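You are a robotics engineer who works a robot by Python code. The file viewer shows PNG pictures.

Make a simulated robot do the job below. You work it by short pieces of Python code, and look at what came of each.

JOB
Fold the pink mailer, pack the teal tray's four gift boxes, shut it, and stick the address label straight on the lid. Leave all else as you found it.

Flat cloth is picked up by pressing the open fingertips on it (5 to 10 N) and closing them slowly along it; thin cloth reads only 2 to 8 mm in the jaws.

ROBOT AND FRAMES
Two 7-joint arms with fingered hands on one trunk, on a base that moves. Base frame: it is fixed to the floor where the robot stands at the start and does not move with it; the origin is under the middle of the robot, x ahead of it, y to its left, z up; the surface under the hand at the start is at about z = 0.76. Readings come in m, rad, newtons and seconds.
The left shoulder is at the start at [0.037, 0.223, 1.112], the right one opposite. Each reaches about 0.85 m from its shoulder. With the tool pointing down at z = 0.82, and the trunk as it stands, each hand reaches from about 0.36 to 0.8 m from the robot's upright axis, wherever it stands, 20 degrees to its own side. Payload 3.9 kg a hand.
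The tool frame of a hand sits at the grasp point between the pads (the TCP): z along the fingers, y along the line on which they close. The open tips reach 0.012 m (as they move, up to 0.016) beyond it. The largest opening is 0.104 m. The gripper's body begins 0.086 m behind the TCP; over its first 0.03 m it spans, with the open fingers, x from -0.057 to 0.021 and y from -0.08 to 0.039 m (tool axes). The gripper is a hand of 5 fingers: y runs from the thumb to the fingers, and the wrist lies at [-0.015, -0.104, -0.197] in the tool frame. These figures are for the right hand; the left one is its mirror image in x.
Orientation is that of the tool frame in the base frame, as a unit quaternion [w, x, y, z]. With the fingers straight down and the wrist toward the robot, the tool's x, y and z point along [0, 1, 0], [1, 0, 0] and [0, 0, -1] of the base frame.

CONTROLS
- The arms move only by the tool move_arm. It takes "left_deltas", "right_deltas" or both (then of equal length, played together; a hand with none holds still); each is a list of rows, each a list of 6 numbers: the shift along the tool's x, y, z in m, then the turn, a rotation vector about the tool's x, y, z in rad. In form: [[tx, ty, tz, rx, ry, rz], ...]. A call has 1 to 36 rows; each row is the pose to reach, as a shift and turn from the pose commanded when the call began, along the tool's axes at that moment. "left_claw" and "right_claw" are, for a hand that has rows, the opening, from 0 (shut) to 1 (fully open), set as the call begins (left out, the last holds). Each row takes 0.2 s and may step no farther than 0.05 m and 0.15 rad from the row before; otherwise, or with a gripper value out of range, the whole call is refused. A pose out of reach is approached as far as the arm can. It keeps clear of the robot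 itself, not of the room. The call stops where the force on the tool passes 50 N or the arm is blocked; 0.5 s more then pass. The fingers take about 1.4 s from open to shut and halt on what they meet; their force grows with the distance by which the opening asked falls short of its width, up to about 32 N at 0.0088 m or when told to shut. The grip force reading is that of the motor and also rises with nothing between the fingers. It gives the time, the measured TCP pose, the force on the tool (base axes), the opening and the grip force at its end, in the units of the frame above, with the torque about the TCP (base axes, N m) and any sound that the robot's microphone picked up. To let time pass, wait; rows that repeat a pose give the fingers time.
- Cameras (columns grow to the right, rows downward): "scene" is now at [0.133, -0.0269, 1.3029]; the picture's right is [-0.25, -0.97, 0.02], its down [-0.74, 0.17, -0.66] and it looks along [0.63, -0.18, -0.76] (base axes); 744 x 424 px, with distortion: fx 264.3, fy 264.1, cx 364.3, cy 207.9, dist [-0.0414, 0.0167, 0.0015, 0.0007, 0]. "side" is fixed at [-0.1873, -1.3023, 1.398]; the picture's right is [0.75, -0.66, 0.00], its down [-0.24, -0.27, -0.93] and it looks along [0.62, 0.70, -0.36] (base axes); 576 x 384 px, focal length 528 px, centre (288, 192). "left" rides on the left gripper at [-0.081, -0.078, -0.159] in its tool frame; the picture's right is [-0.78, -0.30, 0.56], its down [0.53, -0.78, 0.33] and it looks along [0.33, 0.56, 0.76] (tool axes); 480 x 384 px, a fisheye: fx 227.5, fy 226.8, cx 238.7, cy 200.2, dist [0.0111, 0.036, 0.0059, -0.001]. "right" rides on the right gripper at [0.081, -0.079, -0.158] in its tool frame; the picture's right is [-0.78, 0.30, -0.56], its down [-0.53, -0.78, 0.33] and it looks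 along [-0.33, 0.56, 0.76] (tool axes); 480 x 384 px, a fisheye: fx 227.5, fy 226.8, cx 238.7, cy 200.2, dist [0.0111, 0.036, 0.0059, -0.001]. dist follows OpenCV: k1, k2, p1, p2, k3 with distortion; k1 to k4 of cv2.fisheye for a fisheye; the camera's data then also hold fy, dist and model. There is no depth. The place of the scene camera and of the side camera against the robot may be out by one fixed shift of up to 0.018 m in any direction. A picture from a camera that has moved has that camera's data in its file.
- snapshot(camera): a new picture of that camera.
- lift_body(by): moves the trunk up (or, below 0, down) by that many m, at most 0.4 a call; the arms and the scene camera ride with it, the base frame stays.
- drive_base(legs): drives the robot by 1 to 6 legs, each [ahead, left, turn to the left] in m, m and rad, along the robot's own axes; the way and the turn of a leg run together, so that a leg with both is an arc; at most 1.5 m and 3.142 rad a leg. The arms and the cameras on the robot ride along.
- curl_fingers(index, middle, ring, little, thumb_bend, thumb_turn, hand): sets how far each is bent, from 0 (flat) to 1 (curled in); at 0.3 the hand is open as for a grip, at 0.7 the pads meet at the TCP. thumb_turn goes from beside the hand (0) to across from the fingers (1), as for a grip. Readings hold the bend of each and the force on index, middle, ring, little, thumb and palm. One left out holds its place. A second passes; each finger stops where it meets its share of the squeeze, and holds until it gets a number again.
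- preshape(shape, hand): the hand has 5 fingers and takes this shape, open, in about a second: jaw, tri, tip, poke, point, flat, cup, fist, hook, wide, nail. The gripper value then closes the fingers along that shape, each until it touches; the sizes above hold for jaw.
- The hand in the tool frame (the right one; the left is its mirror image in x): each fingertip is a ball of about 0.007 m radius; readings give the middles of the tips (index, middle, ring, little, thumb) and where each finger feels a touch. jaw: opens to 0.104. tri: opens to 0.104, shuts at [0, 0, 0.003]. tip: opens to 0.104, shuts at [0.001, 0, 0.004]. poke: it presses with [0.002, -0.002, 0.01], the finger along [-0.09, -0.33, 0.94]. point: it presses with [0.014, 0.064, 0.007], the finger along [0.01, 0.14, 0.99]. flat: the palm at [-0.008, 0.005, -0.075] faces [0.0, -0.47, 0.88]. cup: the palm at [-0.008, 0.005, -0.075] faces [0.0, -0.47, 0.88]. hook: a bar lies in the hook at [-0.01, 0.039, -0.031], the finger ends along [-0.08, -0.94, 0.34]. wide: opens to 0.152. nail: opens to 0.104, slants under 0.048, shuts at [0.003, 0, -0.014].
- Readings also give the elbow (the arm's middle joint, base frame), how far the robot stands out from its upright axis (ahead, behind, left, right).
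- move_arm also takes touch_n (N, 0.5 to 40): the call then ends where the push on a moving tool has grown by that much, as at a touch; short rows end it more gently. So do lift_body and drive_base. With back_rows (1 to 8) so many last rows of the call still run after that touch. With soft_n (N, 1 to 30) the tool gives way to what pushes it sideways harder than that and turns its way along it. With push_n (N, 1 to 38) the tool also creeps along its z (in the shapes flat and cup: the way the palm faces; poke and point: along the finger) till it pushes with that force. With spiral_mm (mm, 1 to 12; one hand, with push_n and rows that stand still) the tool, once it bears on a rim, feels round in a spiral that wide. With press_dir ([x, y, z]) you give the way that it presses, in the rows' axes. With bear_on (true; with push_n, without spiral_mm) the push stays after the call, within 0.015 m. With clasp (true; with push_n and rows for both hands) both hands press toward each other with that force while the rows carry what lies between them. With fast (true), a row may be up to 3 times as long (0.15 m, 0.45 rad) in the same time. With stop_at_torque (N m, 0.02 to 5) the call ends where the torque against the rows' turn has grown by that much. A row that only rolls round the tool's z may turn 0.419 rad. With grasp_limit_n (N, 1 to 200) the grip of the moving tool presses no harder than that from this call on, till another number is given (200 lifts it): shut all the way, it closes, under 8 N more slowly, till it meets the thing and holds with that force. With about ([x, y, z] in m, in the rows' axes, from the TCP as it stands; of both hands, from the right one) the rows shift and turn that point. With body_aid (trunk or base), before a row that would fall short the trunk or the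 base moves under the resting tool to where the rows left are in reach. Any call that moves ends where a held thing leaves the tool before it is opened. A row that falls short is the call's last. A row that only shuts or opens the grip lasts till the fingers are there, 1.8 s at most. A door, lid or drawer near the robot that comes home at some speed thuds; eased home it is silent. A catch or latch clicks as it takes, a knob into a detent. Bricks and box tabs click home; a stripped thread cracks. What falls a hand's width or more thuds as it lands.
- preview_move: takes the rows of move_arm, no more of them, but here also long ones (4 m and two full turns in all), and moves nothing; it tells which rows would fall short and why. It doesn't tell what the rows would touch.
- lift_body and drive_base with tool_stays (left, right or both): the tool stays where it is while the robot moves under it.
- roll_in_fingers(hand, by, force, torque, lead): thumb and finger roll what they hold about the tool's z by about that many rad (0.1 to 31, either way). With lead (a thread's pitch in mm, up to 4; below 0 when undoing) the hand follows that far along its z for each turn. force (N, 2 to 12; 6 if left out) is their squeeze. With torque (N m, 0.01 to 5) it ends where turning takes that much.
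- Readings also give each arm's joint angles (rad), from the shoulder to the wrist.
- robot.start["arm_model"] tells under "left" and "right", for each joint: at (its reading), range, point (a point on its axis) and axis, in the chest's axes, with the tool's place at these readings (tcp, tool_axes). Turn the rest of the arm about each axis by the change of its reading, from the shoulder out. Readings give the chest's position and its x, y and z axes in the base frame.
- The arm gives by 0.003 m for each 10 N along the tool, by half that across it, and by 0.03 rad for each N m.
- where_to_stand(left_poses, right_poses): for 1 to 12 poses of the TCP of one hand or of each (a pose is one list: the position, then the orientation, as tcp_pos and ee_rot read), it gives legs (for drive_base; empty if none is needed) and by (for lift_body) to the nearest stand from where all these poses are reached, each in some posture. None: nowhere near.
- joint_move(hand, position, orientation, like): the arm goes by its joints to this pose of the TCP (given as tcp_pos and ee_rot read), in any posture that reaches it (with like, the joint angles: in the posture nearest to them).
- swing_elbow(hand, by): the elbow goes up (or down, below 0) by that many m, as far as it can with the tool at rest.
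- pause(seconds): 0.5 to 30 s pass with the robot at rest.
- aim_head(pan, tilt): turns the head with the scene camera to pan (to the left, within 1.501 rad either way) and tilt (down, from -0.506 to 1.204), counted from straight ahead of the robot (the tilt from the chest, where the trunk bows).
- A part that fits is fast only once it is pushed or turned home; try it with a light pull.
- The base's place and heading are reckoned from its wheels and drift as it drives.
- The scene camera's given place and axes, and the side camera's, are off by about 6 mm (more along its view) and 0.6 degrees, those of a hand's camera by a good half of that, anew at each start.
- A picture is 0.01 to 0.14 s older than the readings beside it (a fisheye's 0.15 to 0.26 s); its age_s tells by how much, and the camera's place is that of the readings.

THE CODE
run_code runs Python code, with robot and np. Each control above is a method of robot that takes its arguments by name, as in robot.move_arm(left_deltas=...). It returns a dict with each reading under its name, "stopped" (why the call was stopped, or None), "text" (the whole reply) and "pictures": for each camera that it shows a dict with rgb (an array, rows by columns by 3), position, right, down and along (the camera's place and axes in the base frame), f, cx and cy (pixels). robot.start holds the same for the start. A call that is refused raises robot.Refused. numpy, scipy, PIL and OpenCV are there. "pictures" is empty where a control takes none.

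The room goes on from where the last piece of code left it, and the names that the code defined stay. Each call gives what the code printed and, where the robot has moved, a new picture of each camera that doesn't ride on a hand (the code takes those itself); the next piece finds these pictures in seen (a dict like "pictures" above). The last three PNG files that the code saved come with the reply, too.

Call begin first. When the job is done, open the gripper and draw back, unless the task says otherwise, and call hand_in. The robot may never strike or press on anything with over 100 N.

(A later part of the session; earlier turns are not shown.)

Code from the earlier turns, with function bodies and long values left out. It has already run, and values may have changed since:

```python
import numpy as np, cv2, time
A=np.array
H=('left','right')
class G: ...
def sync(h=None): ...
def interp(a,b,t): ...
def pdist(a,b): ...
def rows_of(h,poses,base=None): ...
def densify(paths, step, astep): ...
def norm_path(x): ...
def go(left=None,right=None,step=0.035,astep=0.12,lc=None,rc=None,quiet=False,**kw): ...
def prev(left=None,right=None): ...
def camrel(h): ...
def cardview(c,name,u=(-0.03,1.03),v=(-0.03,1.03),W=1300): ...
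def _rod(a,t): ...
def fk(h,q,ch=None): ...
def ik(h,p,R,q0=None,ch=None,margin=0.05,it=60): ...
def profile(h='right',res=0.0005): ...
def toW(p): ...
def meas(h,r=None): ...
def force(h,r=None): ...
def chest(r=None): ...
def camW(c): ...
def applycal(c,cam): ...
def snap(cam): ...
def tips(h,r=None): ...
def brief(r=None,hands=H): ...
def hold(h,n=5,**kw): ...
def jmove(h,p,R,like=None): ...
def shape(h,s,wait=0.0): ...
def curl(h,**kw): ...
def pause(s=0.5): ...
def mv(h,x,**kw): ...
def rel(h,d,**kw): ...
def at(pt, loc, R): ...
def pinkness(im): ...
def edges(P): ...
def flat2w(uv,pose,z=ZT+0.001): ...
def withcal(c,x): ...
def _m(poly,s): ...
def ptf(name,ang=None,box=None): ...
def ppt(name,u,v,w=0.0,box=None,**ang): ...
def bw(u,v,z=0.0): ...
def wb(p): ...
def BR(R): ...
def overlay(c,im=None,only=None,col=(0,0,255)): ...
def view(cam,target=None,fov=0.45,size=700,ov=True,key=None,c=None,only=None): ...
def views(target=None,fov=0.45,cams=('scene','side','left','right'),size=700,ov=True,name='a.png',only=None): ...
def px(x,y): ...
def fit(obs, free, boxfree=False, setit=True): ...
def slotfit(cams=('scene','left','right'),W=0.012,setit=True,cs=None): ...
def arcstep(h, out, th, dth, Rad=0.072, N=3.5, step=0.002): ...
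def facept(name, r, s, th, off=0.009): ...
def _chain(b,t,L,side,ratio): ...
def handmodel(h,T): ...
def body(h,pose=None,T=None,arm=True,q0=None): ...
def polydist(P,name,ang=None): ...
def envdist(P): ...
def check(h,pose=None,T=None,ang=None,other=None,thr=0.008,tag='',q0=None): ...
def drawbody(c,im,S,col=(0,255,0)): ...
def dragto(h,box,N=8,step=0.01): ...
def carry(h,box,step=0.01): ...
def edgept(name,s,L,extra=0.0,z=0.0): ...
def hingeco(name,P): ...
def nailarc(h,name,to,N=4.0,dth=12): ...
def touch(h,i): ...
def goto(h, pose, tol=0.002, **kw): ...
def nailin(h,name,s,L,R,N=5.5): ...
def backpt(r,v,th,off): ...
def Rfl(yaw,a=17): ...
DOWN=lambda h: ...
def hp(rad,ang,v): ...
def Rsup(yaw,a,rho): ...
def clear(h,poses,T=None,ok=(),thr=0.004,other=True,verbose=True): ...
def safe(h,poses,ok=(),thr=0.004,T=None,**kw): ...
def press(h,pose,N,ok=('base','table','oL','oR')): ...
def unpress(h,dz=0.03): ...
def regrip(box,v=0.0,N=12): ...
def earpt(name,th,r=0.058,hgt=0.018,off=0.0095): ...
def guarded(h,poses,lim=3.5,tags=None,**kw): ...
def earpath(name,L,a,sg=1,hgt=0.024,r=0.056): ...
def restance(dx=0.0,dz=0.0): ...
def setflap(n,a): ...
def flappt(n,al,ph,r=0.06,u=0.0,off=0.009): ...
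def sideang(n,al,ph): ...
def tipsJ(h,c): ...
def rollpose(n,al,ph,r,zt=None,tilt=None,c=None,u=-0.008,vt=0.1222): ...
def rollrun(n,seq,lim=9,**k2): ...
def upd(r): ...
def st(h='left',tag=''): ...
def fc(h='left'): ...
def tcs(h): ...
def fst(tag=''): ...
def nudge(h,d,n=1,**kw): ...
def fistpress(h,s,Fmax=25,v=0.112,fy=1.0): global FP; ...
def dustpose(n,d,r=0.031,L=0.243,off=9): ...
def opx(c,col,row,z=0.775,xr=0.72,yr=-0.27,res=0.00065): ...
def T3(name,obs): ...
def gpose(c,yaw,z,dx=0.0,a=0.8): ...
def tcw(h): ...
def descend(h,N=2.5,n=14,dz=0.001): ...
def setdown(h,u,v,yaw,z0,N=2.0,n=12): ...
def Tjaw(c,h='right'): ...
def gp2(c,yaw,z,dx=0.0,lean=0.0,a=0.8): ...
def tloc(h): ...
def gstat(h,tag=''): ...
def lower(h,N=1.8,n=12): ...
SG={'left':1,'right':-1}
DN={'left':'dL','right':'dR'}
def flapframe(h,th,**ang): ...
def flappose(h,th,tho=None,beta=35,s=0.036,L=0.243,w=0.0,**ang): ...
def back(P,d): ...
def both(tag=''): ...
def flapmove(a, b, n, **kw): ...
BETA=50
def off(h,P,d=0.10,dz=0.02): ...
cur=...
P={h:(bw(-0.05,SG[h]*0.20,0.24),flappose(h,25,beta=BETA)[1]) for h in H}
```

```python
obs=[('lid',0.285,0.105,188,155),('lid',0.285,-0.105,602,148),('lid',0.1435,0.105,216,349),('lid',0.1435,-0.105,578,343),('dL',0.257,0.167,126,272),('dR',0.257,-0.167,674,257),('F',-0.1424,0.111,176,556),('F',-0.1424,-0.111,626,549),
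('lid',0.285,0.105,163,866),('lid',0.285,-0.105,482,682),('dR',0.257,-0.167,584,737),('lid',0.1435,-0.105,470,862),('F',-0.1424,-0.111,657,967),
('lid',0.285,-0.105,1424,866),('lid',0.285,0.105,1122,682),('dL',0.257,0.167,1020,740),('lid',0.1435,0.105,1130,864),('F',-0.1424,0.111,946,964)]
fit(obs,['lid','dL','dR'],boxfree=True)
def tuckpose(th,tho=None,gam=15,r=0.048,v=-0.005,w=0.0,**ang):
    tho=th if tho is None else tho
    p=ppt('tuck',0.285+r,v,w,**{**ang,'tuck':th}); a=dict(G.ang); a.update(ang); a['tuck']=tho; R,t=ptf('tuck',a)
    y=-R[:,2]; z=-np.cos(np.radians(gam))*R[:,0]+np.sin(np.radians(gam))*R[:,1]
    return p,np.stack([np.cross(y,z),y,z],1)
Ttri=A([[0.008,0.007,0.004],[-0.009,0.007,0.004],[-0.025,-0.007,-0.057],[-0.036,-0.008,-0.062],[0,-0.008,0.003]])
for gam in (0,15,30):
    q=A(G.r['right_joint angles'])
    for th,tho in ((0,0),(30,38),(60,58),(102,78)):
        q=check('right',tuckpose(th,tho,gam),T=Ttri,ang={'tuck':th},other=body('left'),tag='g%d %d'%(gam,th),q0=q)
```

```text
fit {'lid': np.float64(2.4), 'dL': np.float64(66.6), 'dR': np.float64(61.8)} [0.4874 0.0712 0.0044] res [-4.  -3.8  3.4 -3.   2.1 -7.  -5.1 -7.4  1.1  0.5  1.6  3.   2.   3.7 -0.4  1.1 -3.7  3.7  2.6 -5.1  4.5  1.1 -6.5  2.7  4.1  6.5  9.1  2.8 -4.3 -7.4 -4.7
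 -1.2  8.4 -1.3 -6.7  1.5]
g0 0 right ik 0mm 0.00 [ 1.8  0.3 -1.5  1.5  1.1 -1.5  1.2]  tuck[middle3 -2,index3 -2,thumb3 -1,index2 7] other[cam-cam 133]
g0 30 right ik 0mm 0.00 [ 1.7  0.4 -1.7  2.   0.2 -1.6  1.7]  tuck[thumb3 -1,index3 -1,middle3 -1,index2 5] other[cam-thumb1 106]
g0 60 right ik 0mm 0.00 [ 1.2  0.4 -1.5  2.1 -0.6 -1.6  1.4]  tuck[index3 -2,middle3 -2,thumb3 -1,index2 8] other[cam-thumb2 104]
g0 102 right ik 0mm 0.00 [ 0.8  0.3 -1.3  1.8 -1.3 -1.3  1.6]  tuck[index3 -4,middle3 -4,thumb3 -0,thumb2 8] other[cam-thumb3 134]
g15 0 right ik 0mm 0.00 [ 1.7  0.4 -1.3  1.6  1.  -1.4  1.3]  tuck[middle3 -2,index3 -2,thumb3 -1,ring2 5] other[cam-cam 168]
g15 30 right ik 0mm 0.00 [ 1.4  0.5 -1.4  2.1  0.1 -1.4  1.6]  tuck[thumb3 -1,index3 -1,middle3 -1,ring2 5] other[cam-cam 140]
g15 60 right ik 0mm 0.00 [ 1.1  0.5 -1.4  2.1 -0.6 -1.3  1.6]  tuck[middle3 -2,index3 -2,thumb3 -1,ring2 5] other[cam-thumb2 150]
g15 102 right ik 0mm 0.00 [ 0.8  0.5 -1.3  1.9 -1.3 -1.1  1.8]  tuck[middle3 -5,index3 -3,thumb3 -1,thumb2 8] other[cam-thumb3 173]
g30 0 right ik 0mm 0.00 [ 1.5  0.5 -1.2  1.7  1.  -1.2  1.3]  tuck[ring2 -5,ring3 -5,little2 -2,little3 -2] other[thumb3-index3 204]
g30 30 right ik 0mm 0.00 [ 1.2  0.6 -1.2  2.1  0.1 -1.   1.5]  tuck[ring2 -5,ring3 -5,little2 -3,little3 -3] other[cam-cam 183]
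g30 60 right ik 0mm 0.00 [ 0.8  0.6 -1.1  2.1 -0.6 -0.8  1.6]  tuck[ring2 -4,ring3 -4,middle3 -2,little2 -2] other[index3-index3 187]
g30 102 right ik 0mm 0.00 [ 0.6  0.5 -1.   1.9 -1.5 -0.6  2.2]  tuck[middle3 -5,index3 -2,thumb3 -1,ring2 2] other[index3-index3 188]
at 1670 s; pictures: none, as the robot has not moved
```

```python
h='right'; GAM=12
shape(h,'tri'); hold(h,5,right_claw=0.35)
Pt=tuckpose(0,0,GAM)
path=[(bw(0.0,-0.15,0.33),interp(G.cmd[h],Pt,0.5)[1]),back(Pt,0.075)]
safe(h,path); print(np.round(G.r[h+'_joint angles'],2),G.r[h+'_elbow'])
goto(h,Pt,step=0.01); both('in'); print(np.round(G.r[h+'_joint angles'],2))
r=prev(right=[tuckpose(t,to,GAM) for t,to in ((15,22),(30,38),(60,58),(80,68),(102,78))])
views(bw(0.05,0,0.19),0.45,name='a.png',ov=True)
```

```text
[ 1.71  0.36 -1.13  1.55  1.07 -1.57  1.14] [0.3554, -0.169, 1.1495]
in l ff=[0.0, 0.0, 0.0, 0.0, 0.1, 0.1] F=[0.2 0.6 0.1] w=0.0317 | r ff=[0.1, 0.0, 0.0, 0.1, 0.0, 0.0] F=[-0.2 -0.5  0. ] w=0.0361
[ 1.6   0.37 -1.21  1.61  0.97 -1.48  1.22]
every row is in reach
right fingertips at the last pose, as now bent (base frame): [[0.61, 0.112, 0.988], [0.61, 0.095, 0.988], [0.546, 0.08, 0.966], [0.539, 0.068, 0.965], [0.6, 0.106, 0.938]]
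at 1678 s; pictures: scene, side, a.png
```

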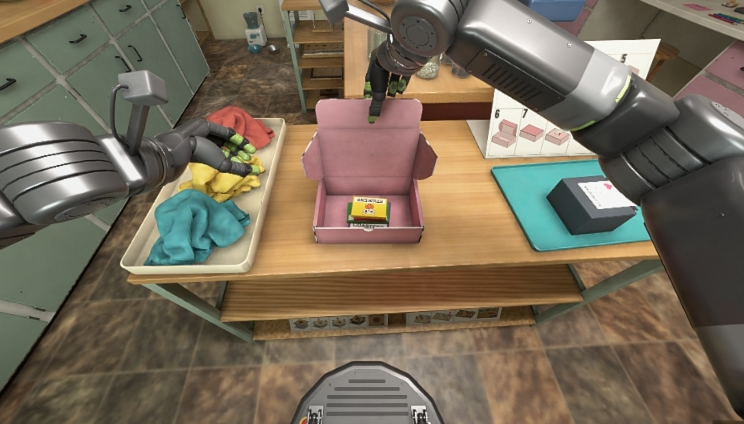

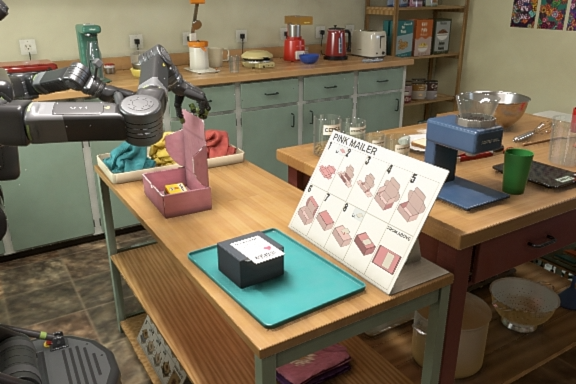

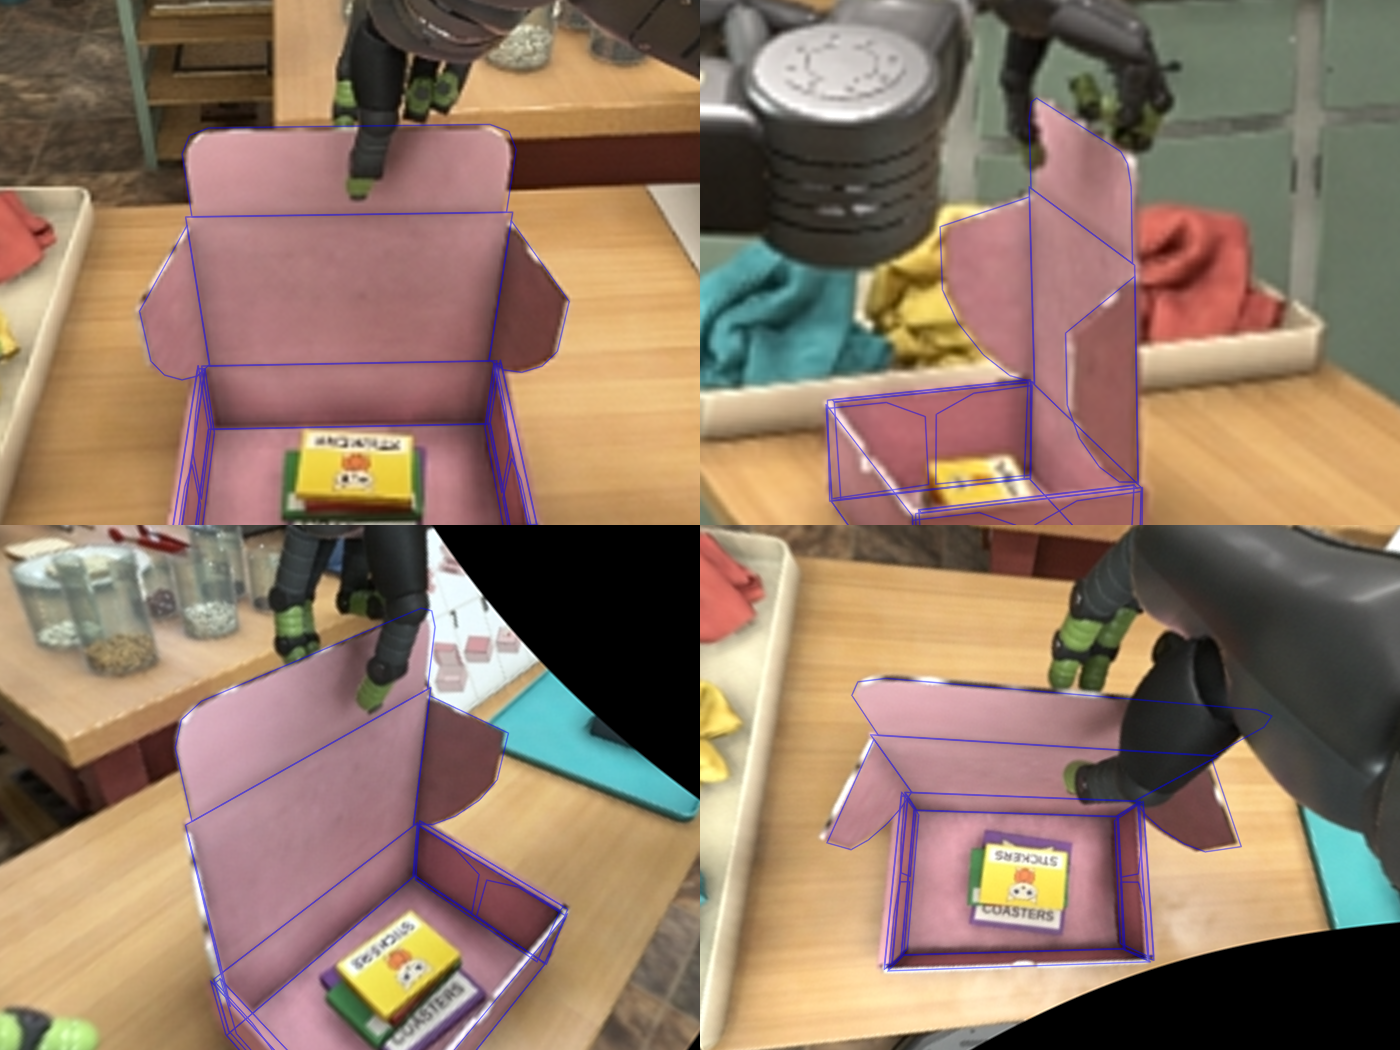

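```python
hold(h,7,right_claw=0.0,grasp_limit_n=22); both('shut'); print(tcs(h))
def tuckmove(a,b,n,**kw):
    mv('right',[tuckpose(*(A(a)+(A(b)-A(a))*(j+1)/n),gam=GAM,**kw) for j in range(n)],step=0.01,astep=0.06,quiet=True)
curt=(0,0)
for tgt,n in (((8,16),6),((20,30),6),((35,43),6),((55,58),7)):
    tuckmove(curt,tgt,n); curt=tgt; print(tgt,G.r['right_finger forces'],np.round(force(h),1),G.r['right_gripper_width'])
    if np.linalg.norm(force(h))>14 or 'reach' in G.r['text']: print('halt'); break
G.ang['tuck']=curt[0]; print(np.round(G.r[h+'_joint angles'],2))
views(bw(0.04,0,0.16),0.45,name='a.png',ov=True)
```

```text
shut l ff=[0.0, 0.0, 0.0, 0.0, 0.0, 0.0] F=[-0.3 -0.5 -0.9] w=0.0317 | r ff=[11.0, 9.6, 0.0, 0.0, 20.2, 0.0] F=[0.8 0.6 0.1] w=0.0001
[[0.066, 0.0069, 0.2604], [0.0662, -0.0125, 0.2567], None, None, [0.0625, -0.0022, 0.2593]]
(8, 16) [11.6, 9.9, 0.1, 0.0, 21.6, 0.0] [-1.3  0.1  1.5] 0.0001
(20, 30) [15.4, 8.6, 0.1, 0.0, 23.8, 0.2] [-0.4 -1.   3. ] 0.0001
(35, 43) [15.6, 10.3, 0.0, 0.0, 23.9, 0.0] [-1.4 -1.1  7. ] 0.0001
!! right off by 0.0068 m 0.009 rad
(55, 58) [15.3, 10.9, 0.1, 0.0, 21.3, 0.1] [-2.3 -1.5  8.9] 0.0001
[ 1.32  0.51 -1.61  2.13 -0.48 -1.46  1.72]
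at 1688 s; pictures: scene, side, a.png
```

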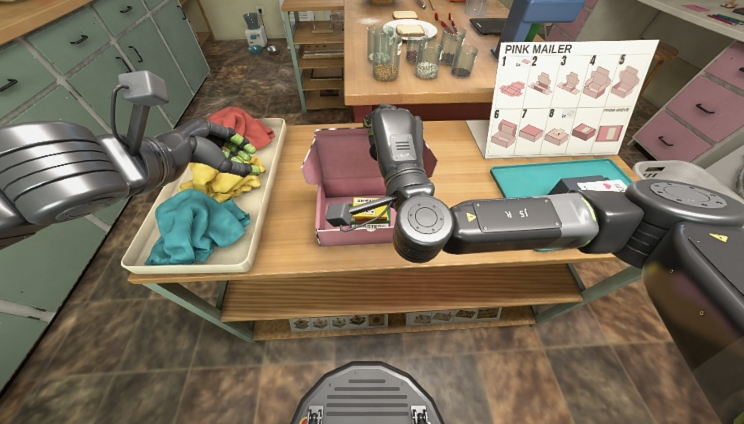

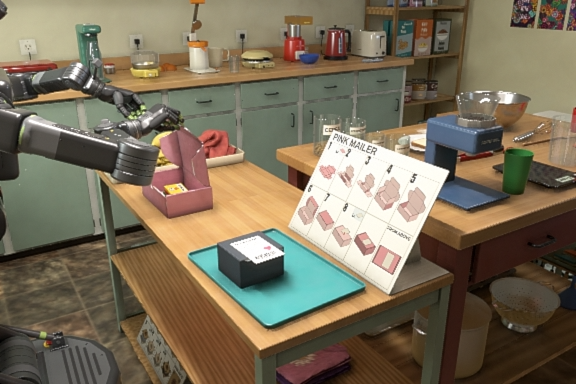

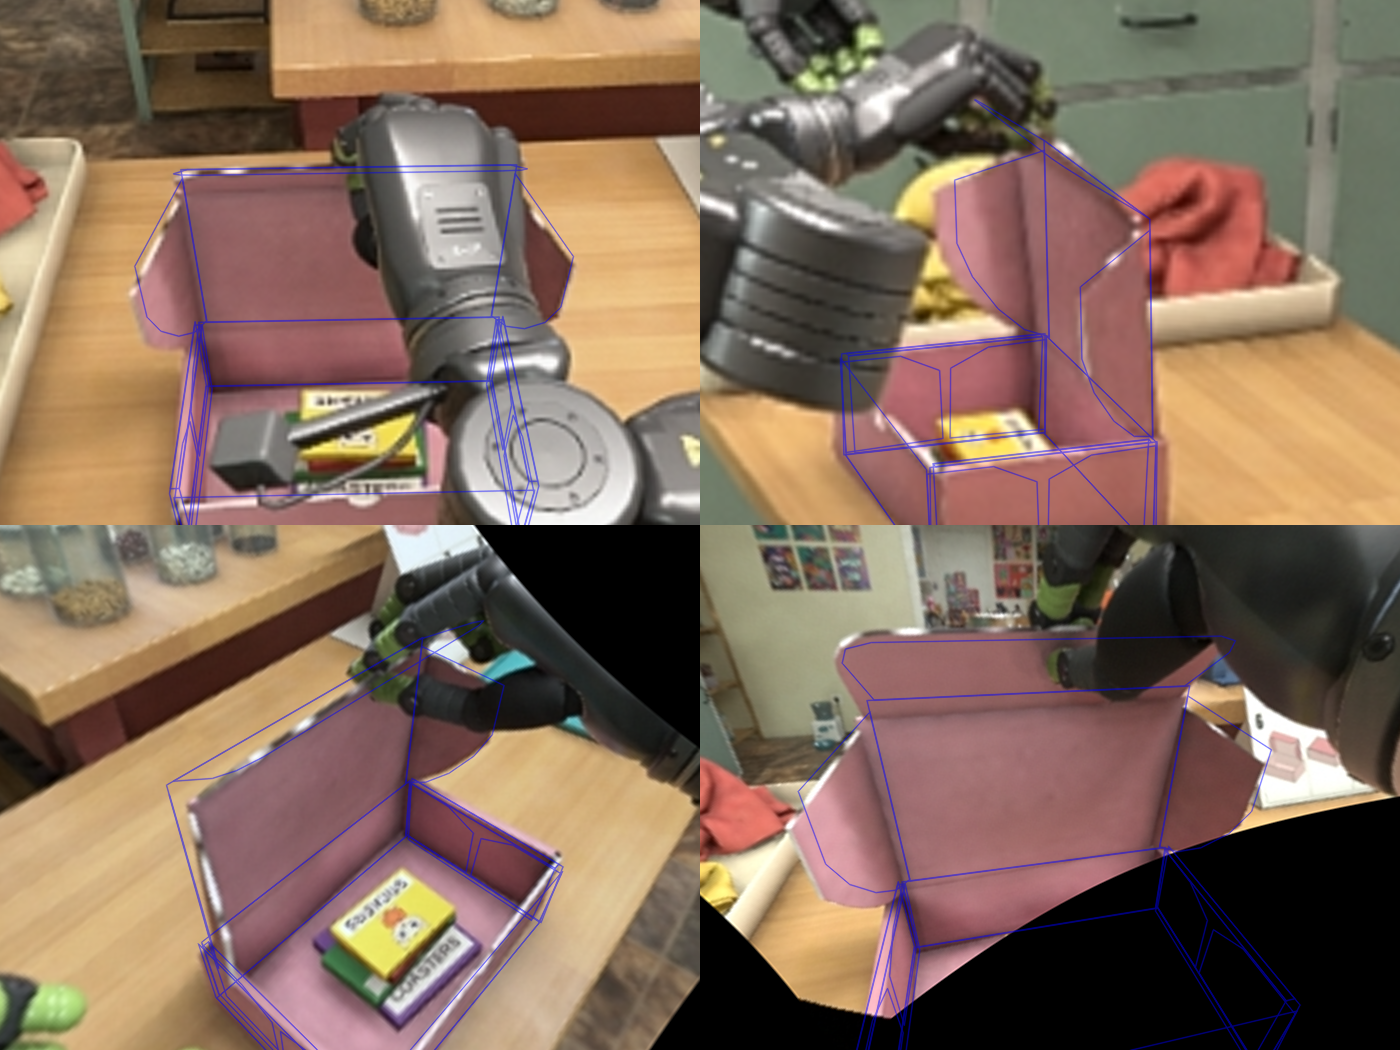

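```python
print(wb(meas(h)[0]),wb(G.cmd[h][0]),tcs(h))
for tgt,n in (((68,66),5),((80,73),5)):
    tuckmove(curt,tgt,n,lid=G.ang['lid']-1); curt=tgt; print(tgt,G.r['right_finger forces'],np.round(force(h),1),G.r['right_gripper_width'],wb(meas(h)[0])-wb(G.cmd[h][0]))
    if np.linalg.norm(force(h))>14 or 'reach' in G.r['text']: print('halt'); break
G.ang['tuck']=curt[0]; print(np.round(G.r[h+'_joint angles'],2))
views(bw(0.04,0,0.16),0.45,name='a.png',ov=True)
```

```text
[ 0.0261 -0.0041  0.247 ] [ 0.0292 -0.005   0.241 ] [[0.027, 0.0055, 0.2464], [0.0307, -0.0143, 0.244], None, None, [0.0268, -0.0038, 0.243]]
!! right off by 0.0069 m 0.012 rad
(68, 66) [14.7, 11.4, 0.1, 0.1, 20.4, 0.1] [-3.3 -0.7  8. ] 0.0001 [-0.0025  0.0019  0.0062]
(80, 73) [13.9, 10.3, 0.0, 0.1, 19.2, 0.0] [-1.5 -3.4  6.4] 0.0001 [-0.0023  0.0002  0.0045]
[ 1.23  0.48 -1.74  2.01 -0.89 -1.49  1.84]
at 1691 s; pictures: scene, side, a.png
```

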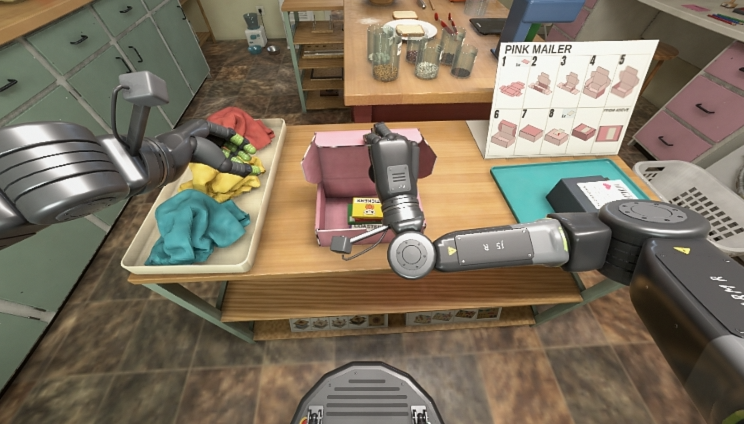

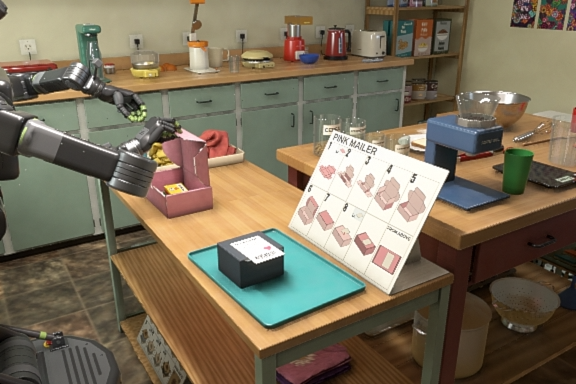

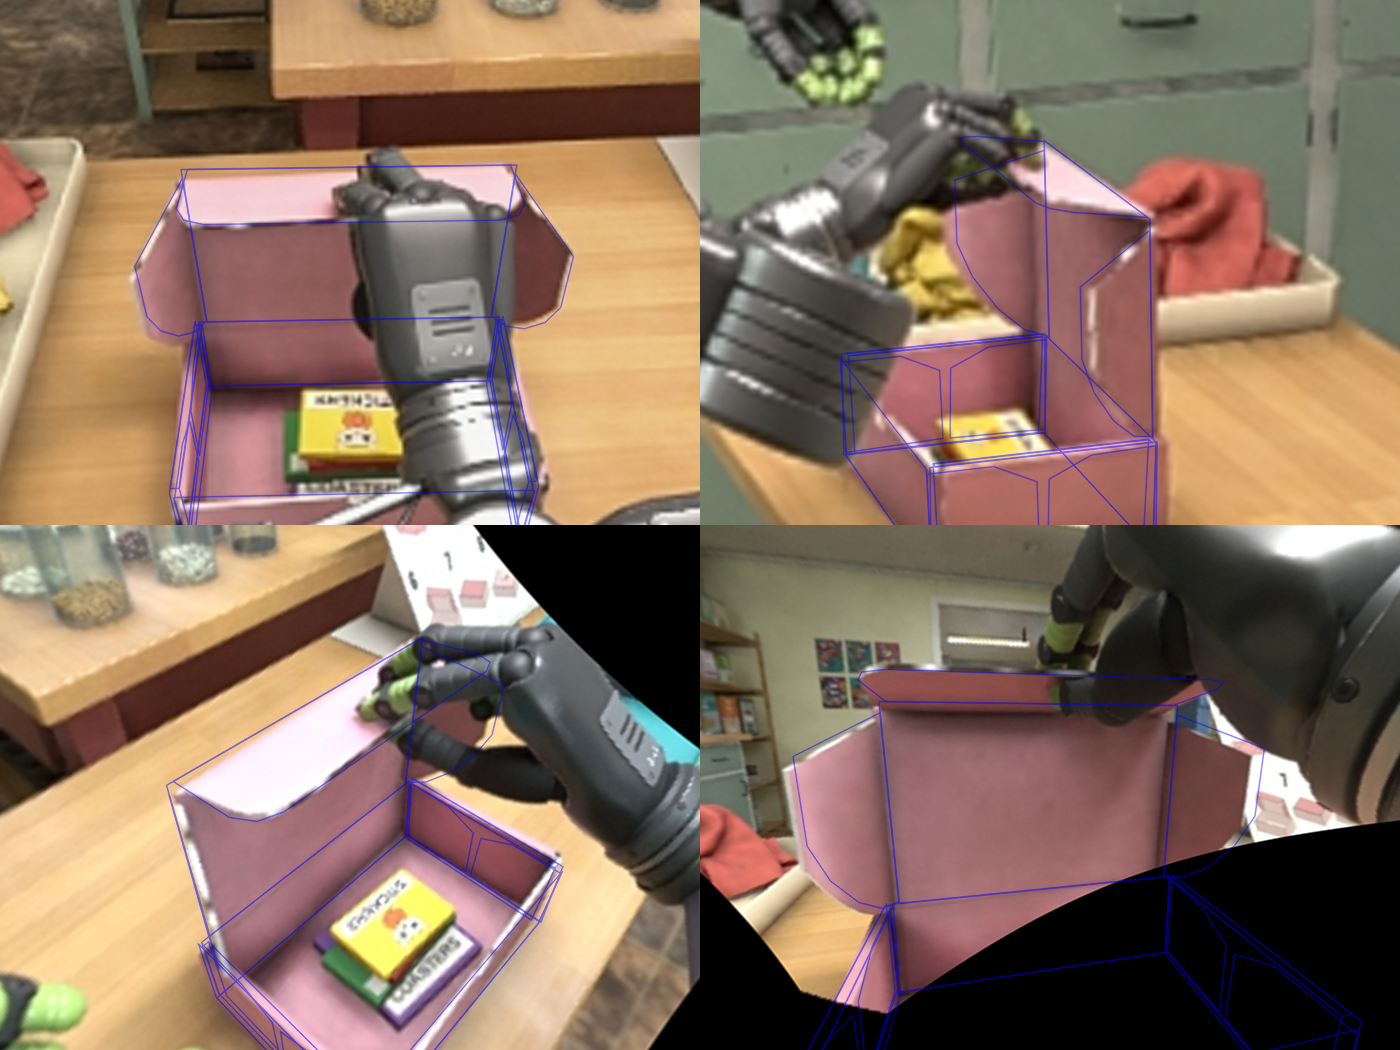

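```python
check(h,tuckpose(104,86,GAM),T=Ttri,ang={'tuck':104},thr=0.02)
hold(h,2,grasp_limit_n=14)
for tgt,n in (((92,80),5),((103,86),5)):
    tuckmove(curt,tgt,n,lid=G.ang['lid']-1.5); curt=tgt; print(tgt,G.r['right_finger forces'],np.round(force(h),1),G.r['right_gripper_width'],wb(meas(h)[0])-wb(G.cmd[h][0]))
    if np.linalg.norm(force(h))>14 or 'reach' in G.r['text']: print('halt'); break
G.ang['tuck']=curt[0]-6; print(np.round(G.r[h+'_joint angles'],2)); print(tcs(h))
views(bw(0.04,0,0.16),0.45,name='a.png',ov=True)
```

```text
right ik 0mm 0.00 [ 0.9  0.5 -1.5  1.8 -1.4 -1.3  1.9]  tuck[middle3 -4,index3 -3,thumb3 -0,ring2 9]
(92, 80) [10.4, 6.7, 0.0, 0.0, 11.8, 0.0] [-2.2 -0.8  5.3] 0.0001 [-0.003   0.0019  0.002 ]
(103, 86) [10.5, 6.9, 0.0, 0.0, 11.7, 0.0] [-1.8  0.3  5.6] 0.0001 [-0.0026  0.0011  0.0037]
[ 1.16  0.44 -1.82  1.82 -1.2  -1.52  1.99]
[[0.0275, 0.0019, 0.2052], [0.0292, -0.0098, 0.2052], None, None, [0.0249, -0.0046, 0.2021]]
at 1695 s; pictures: scene, side, a.png
```

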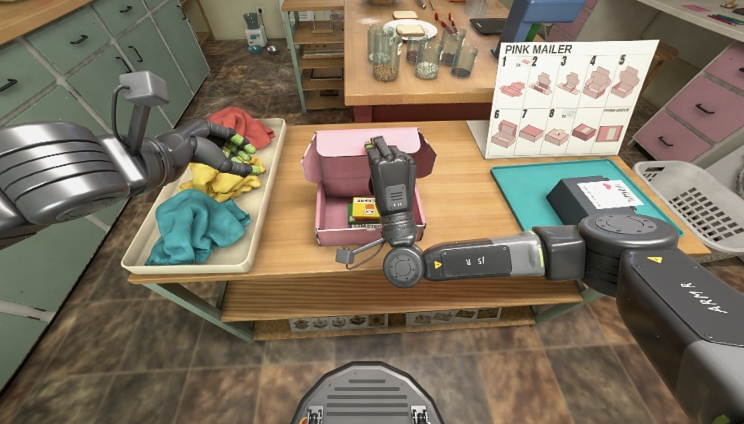

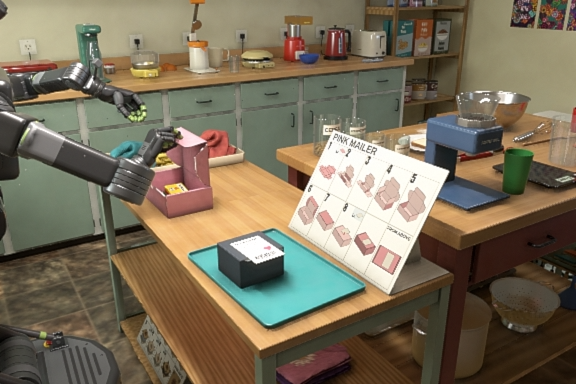

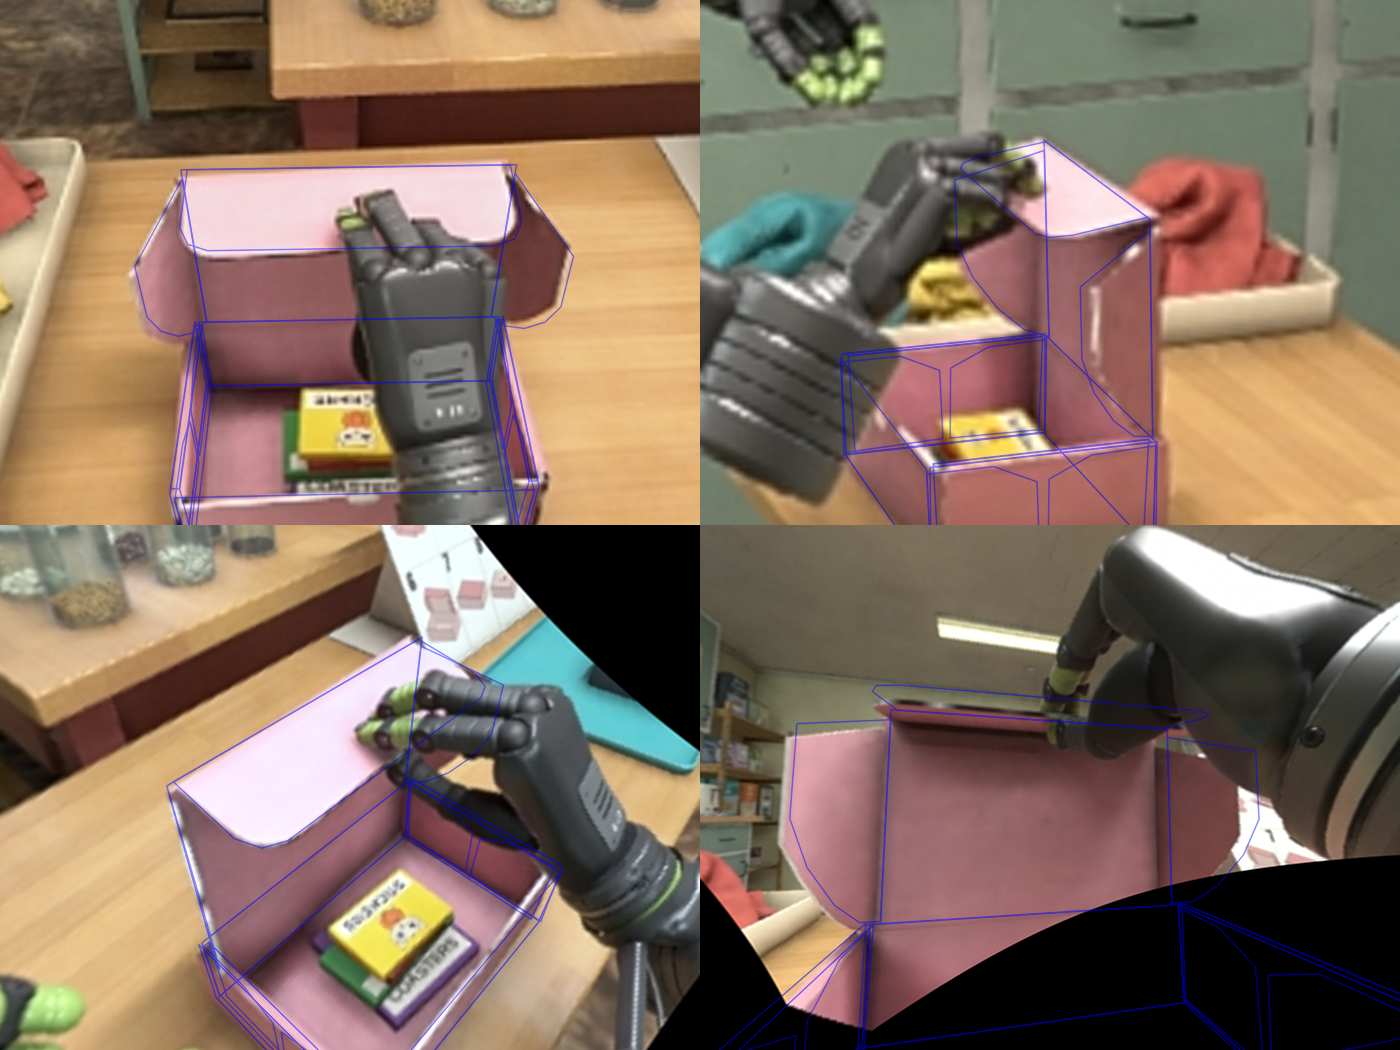

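```python
for tgt,n in (((86,78),4),((76,72),4),((69,67),3)):
    tuckmove(curt,tgt,n,lid=G.ang['lid']-1.0); curt=tgt; print(tgt,G.r['right_finger forces'],np.round(force(h),1))
    if force(h)[2]<0.7: break
hold(h,4,right_claw=0.3); both('open')
mv(h,back(G.cmd[h],0.06),step=0.012,quiet=True)
G.ang['tuck']=70
Pp=(bw(-0.05,-0.20,0.24),flappose(h,25,beta=BETA)[1])
safe(h,[(bw(-0.07,-0.09,0.26),interp(G.cmd[h],Pp,0.4)[1]),Pp]); print(np.round(G.r[h+'_joint angles'],2))
shape(h,'jaw'); hold(h,4,right_claw=0.3)
views(bw(0.03,0,0.14),0.42,name='a.png',ov=False,size=800)
```

```text
(86, 78) [8.3, 5.9, 0.0, 0.0, 11.2, 0.0] [-1.2  0.3  3.7]
(76, 72) [9.3, 4.8, 0.0, 0.0, 12.3, 0.1] [-0.9 -0.7  2. ]
(69, 67) [7.3, 5.2, 0.1, 0.0, 11.8, 0.0] [-0.2  0.8  0.9]
open l ff=[0.0, 0.1, 0.1, 0.1, 0.1, 0.1] F=[ 0.3  0.6 -1.2] w=0.0317 | r ff=[0.1, 0.0, 0.1, 0.1, 0.1, 0.1] F=[-0.2 -0.5 -0.2] w=0.0304
clear right reach-ik -15
Traceback (most recent call last):
  File "code228", line 8, in <module>
    safe(h,[(bw(-0.07,-0.09,0.26),interp(G.cmd[h],Pp,0.4)[1]),Pp]); print(np.round(G.r[h+'_joint angles'],2))
    ~~~~^^^^^^^^^^^^^^^^^^^^^^^^^^^^^^^^^^^^^^^^^^^^^^^^^^^^^^^^^^
RuntimeError: path not clear
at 1702 s; pictures: scene, side
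```

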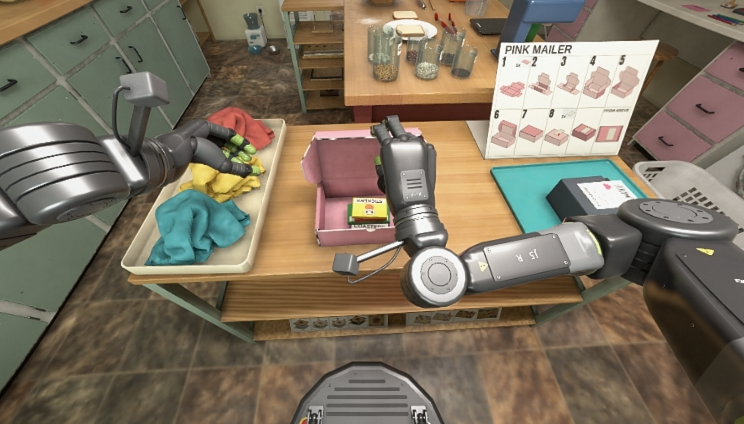

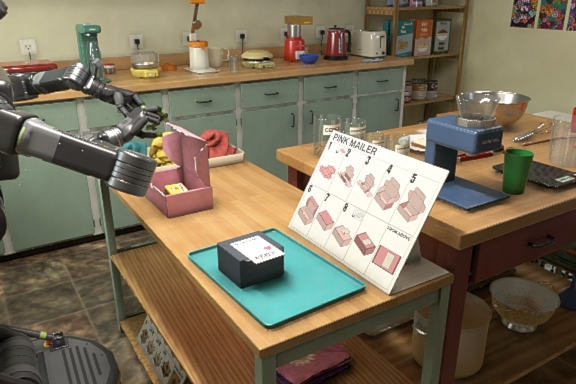

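```python
Rm=tuckpose(0,20,GAM)[1]
path=[(bw(-0.035,-0.06,0.275),tuckpose(0,45,GAM)[1]),(bw(-0.02,-0.15,0.26),Rm),(bw(-0.03,-0.21,0.24),Pp[1])]
print(clear(h,path))
safe(h,path); print(np.round(G.r[h+'_joint angles'],2))
shape(h,'jaw'); hold(h,4,right_claw=0.3)
views(bw(0.03,0,0.14),0.42,name='a.png',ov=False,size=800)
```

```text
clear right 
True
[ 1.31  1.28 -1.13  2.31  0.9  -1.03  1.81]
at 1709 s; pictures: scene, side, a.png
```

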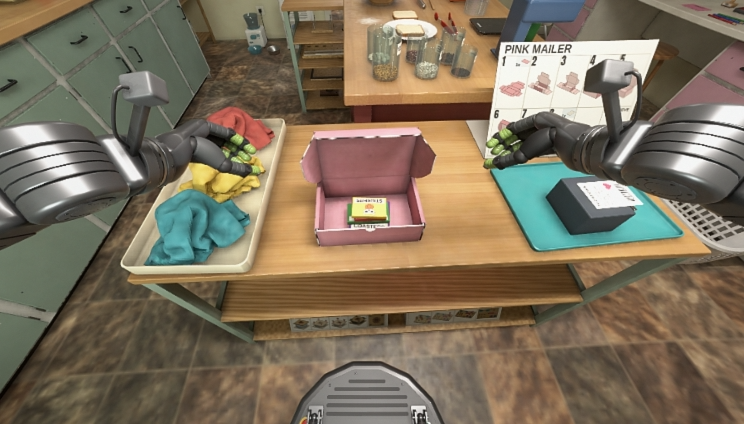

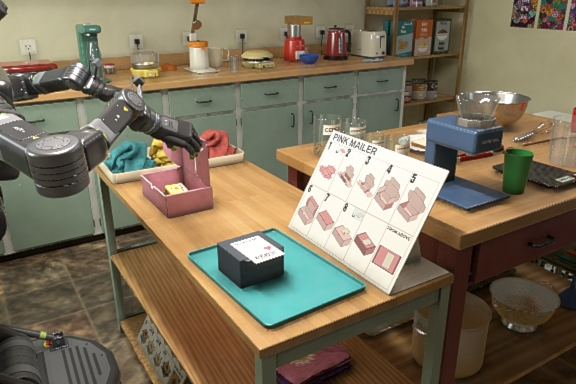

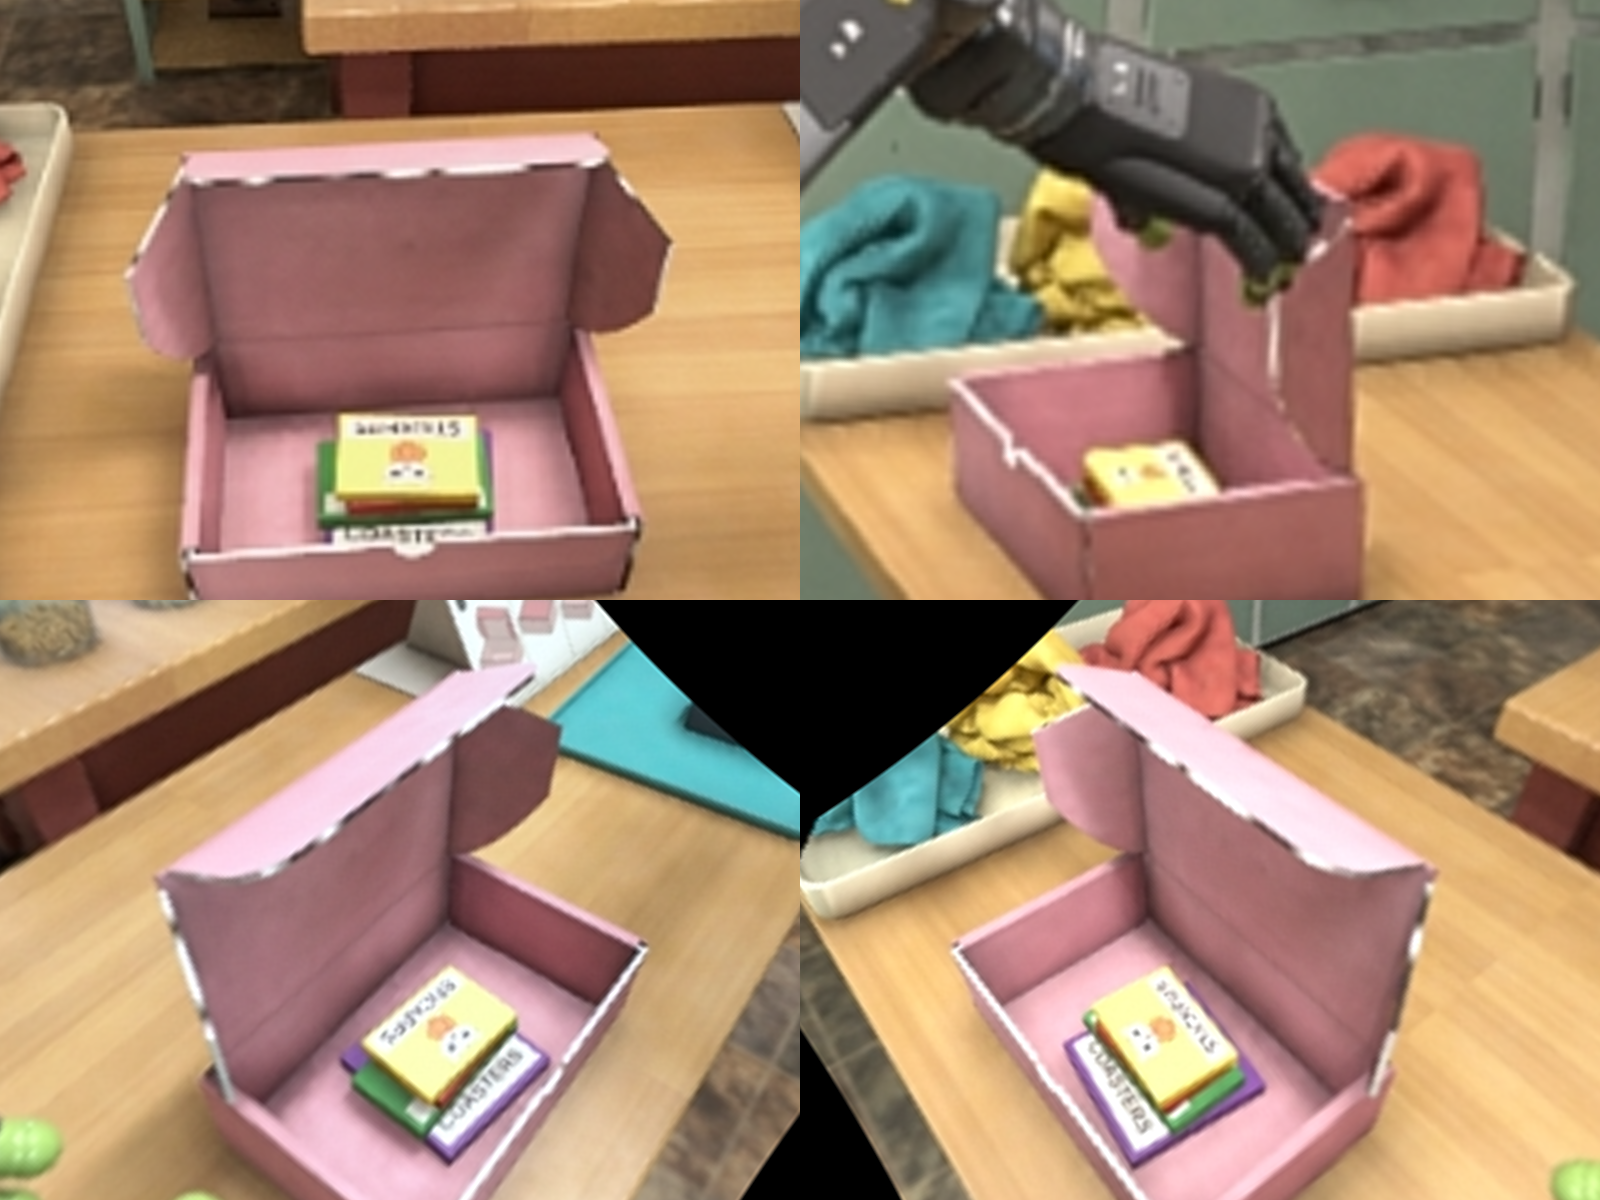

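```python
obs=[('lid',0.285,0.105,182,156),('lid',0.285,-0.105,599,134),('lid',0.1435,0.105,211,346),('lid',0.1435,-0.105,571,326),('dL',0.257,0.167,127,277),('dR',0.257,-0.167,673,241),('F',-0.1424,0.111,190,557),('F',-0.1424,-0.111,634,527),('tuck',0.351,0.0,400,172),
('lid',0.285,0.105,159,877),('dR',0.257,-0.167,561,726),('lid',0.1435,-0.105,452,853),('F',-0.1424,-0.111,643,947),('tuck',0.346,-0.095,533,672),
('lid',0.285,-0.105,1438,874),('dL',0.257,0.167,1034,732),('lid',0.1435,0.105,1143,856),('F',-0.1424,0.111,955,948),('tuck',0.346,0.095,1060,672)]
fit(obs,['lid','dL','dR','tuck'],boxfree=True)
for beta,s_,L_ in ((50,0.036,0.243),(40,0.038,0.247),(55,0.036,0.247)):
  print('beta',beta)
  for h in ('right',):
    q=A(G.r[h+'_joint angles']); o='left'
    for th,tho,lid,cl in ((62,58,3,0.3),(94,65,3,0.02),(94,65,25,0.02),(94,65,45,0.02),(94,65,52,0.02),(94,65,52,0.25)):
        kw=dict(beta=beta,s=s_,L=L_,lid=lid)
        ob=body(o,flappose(o,th,tho,**kw),Tjaw(cl,o))
        q=check(h,flappose(h,th,tho,**kw),T=Tjaw(cl,h),ang={DN[h]:th,'lid':lid},other=ob,tag='%d %d'%(th,lid),q0=q,thr=0.009)
```

```text
fit {'lid': np.float64(1.9), 'dL': np.float64(66.5), 'dR': np.float64(62.0), 'tuck': np.float64(66.7)} [0.4864 0.0704 0.063 ] res [ -1.3  -6.2  -1.1  -4.3   4.4  -5.2  -4.4  -5.6   2.6  -4.3  -1.3  -0.8   1.2   2.6  -1.1   1.8   1.5   3.5  -4.1  -1.1   3.1  -1.4  -6.9   3.1   2.2   5.1
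  12.8  -4.3   5.7  -4.6  -3.   -2.3   7.1  -0.7  -3.1   5.7 -11.2  -4.7]
beta 50
62 3 right ik 0mm 0.00 [ 1.2  0.6 -1.2  2.1  0.3 -1.7  2.3]  other[cam-cam 104]
94 3 right ik 0mm 0.00 [ 1.1  0.5 -1.1  2.   0.2 -1.9  2.3]  dR[index3 -5,thumb3 -0,middle3 1,thumb2 6] other[wrist-wrist 39]
94 25 right ik 0mm 0.00 [ 0.5  0.3 -0.8  2.2 -0.7 -1.5  2.2]  dR[index3 -5,thumb3 -0,middle3 1,thumb2 6] other[wrist-wrist 39]
94 45 right ik 0mm 0.00 [ 0.1  0.3 -0.7  2.  -1.3 -1.1  2.5]  dR[index3 -5,thumb3 -0,middle3 1,thumb2 6] other[wrist-wrist 39]
94 52 right ik 0mm 0.00 [ 0.1  0.3 -0.7  1.9 -1.5 -1.1  2.8]  oR[ring3 4,little3 7] sR[ring3 4,little3 7] iR[ring3 7] dR[index3 -5,thumb3 -0,middle3 1,thumb2 6] other[wrist-wrist 39]
94 52 right ik 0mm 0.00 [ 0.1  0.3 -0.7  1.9 -1.5 -1.   2.8]  dR[index3 5] other[wrist-wrist 39]
beta 40
62 3 right ik 0mm 0.00 [ 0.9  0.6 -1.   2.1  0.1 -1.6  2.3]  other[cam-cam 138]
94 3 right ik 0mm 0.00 [ 0.7  0.3 -0.8  2.1 -0.2 -1.8  2.1]  dR[index3 -5,thumb3 0,middle3 0,thumb2 6] other[wrist-wrist 58]
94 25 right ik 0mm 0.00 [ 0.2  0.2 -0.7  2.1 -0.8 -1.2  2.2]  dR[index3 -5,thumb3 0,middle3 0,thumb2 6] other[wrist-wrist 58]
94 45 right ik 0mm 0.00 [ 0.1  0.3 -0.7  1.9 -1.5 -1.   2.8]  oR[little3 9] sR[little3 9] dR[index3 -5,thumb3 0,middle3 0,thumb2 6] other[wrist-wrist 58]
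94 52 right ik 5mm 0.14 [ 0.2  0.4 -0.9  1.8 -1.6 -1.2  3. ]  eFR[little3 8] oR[ring3 5,little3 6] sR[ring3 5,little3 6] iR[ring3 7] dR[index3 -5,thumb3 0,middle3 0,thumb2 6] other[wrist-wrist 58]
94 52 right ik 5mm 0.14 [ 0.2  0.4 -0.9  1.8 -1.6 -1.2  3. ]  dR[index3 6] other[wrist-wrist 58]
beta 55
62 3 right ik 0mm 0.00 [ 1.3  0.6 -1.3  2.   0.4 -1.7  2.3]  other[cam-cam 87]
94 3 right ik 0mm 0.00 [ 1.4  0.5 -1.4  2.   0.5 -1.9  2.5]  tuck[thumb1 8] dR[index3 -5,thumb3 -0,middle3 2,index2 7] other[wrist-wrist 28]
94 25 right ik 0mm 0.00 [ 0.7  0.4 -1.   2.2 -0.5 -1.7  2.2]  tuck[thumb1 8] dR[index3 -5,thumb3 -0,middle3 2,index2 7] other[wrist-wrist 28]
94 45 right ik 0mm 0.00 [ 0.2  0.3 -0.8  2.  -1.2 -1.2  2.4]  tuck[thumb1 8] dR[index3 -5,thumb3 -0,middle3 2,index2 7] other[wrist-wrist 28]
94 52 right ik 0mm 0.00 [ 0.1  0.2 -0.7  2.  -1.4 -1.1  2.6]  tuck[thumb1 8] oR[ring3 7,little3 8] sR[ring3 7,little3 8] dR[index3 -5,thumb3 -0,middle3 2,index2 7] other[wrist-wrist 28]
94 52 right ik 0mm 0.00 [ 0.1  0.2 -0.7  2.  -1.4 -1.   2.6]  dR[index3 5] other[wrist-wrist 28]
at 1709 s; pictures: none, as the robot has not moved
```

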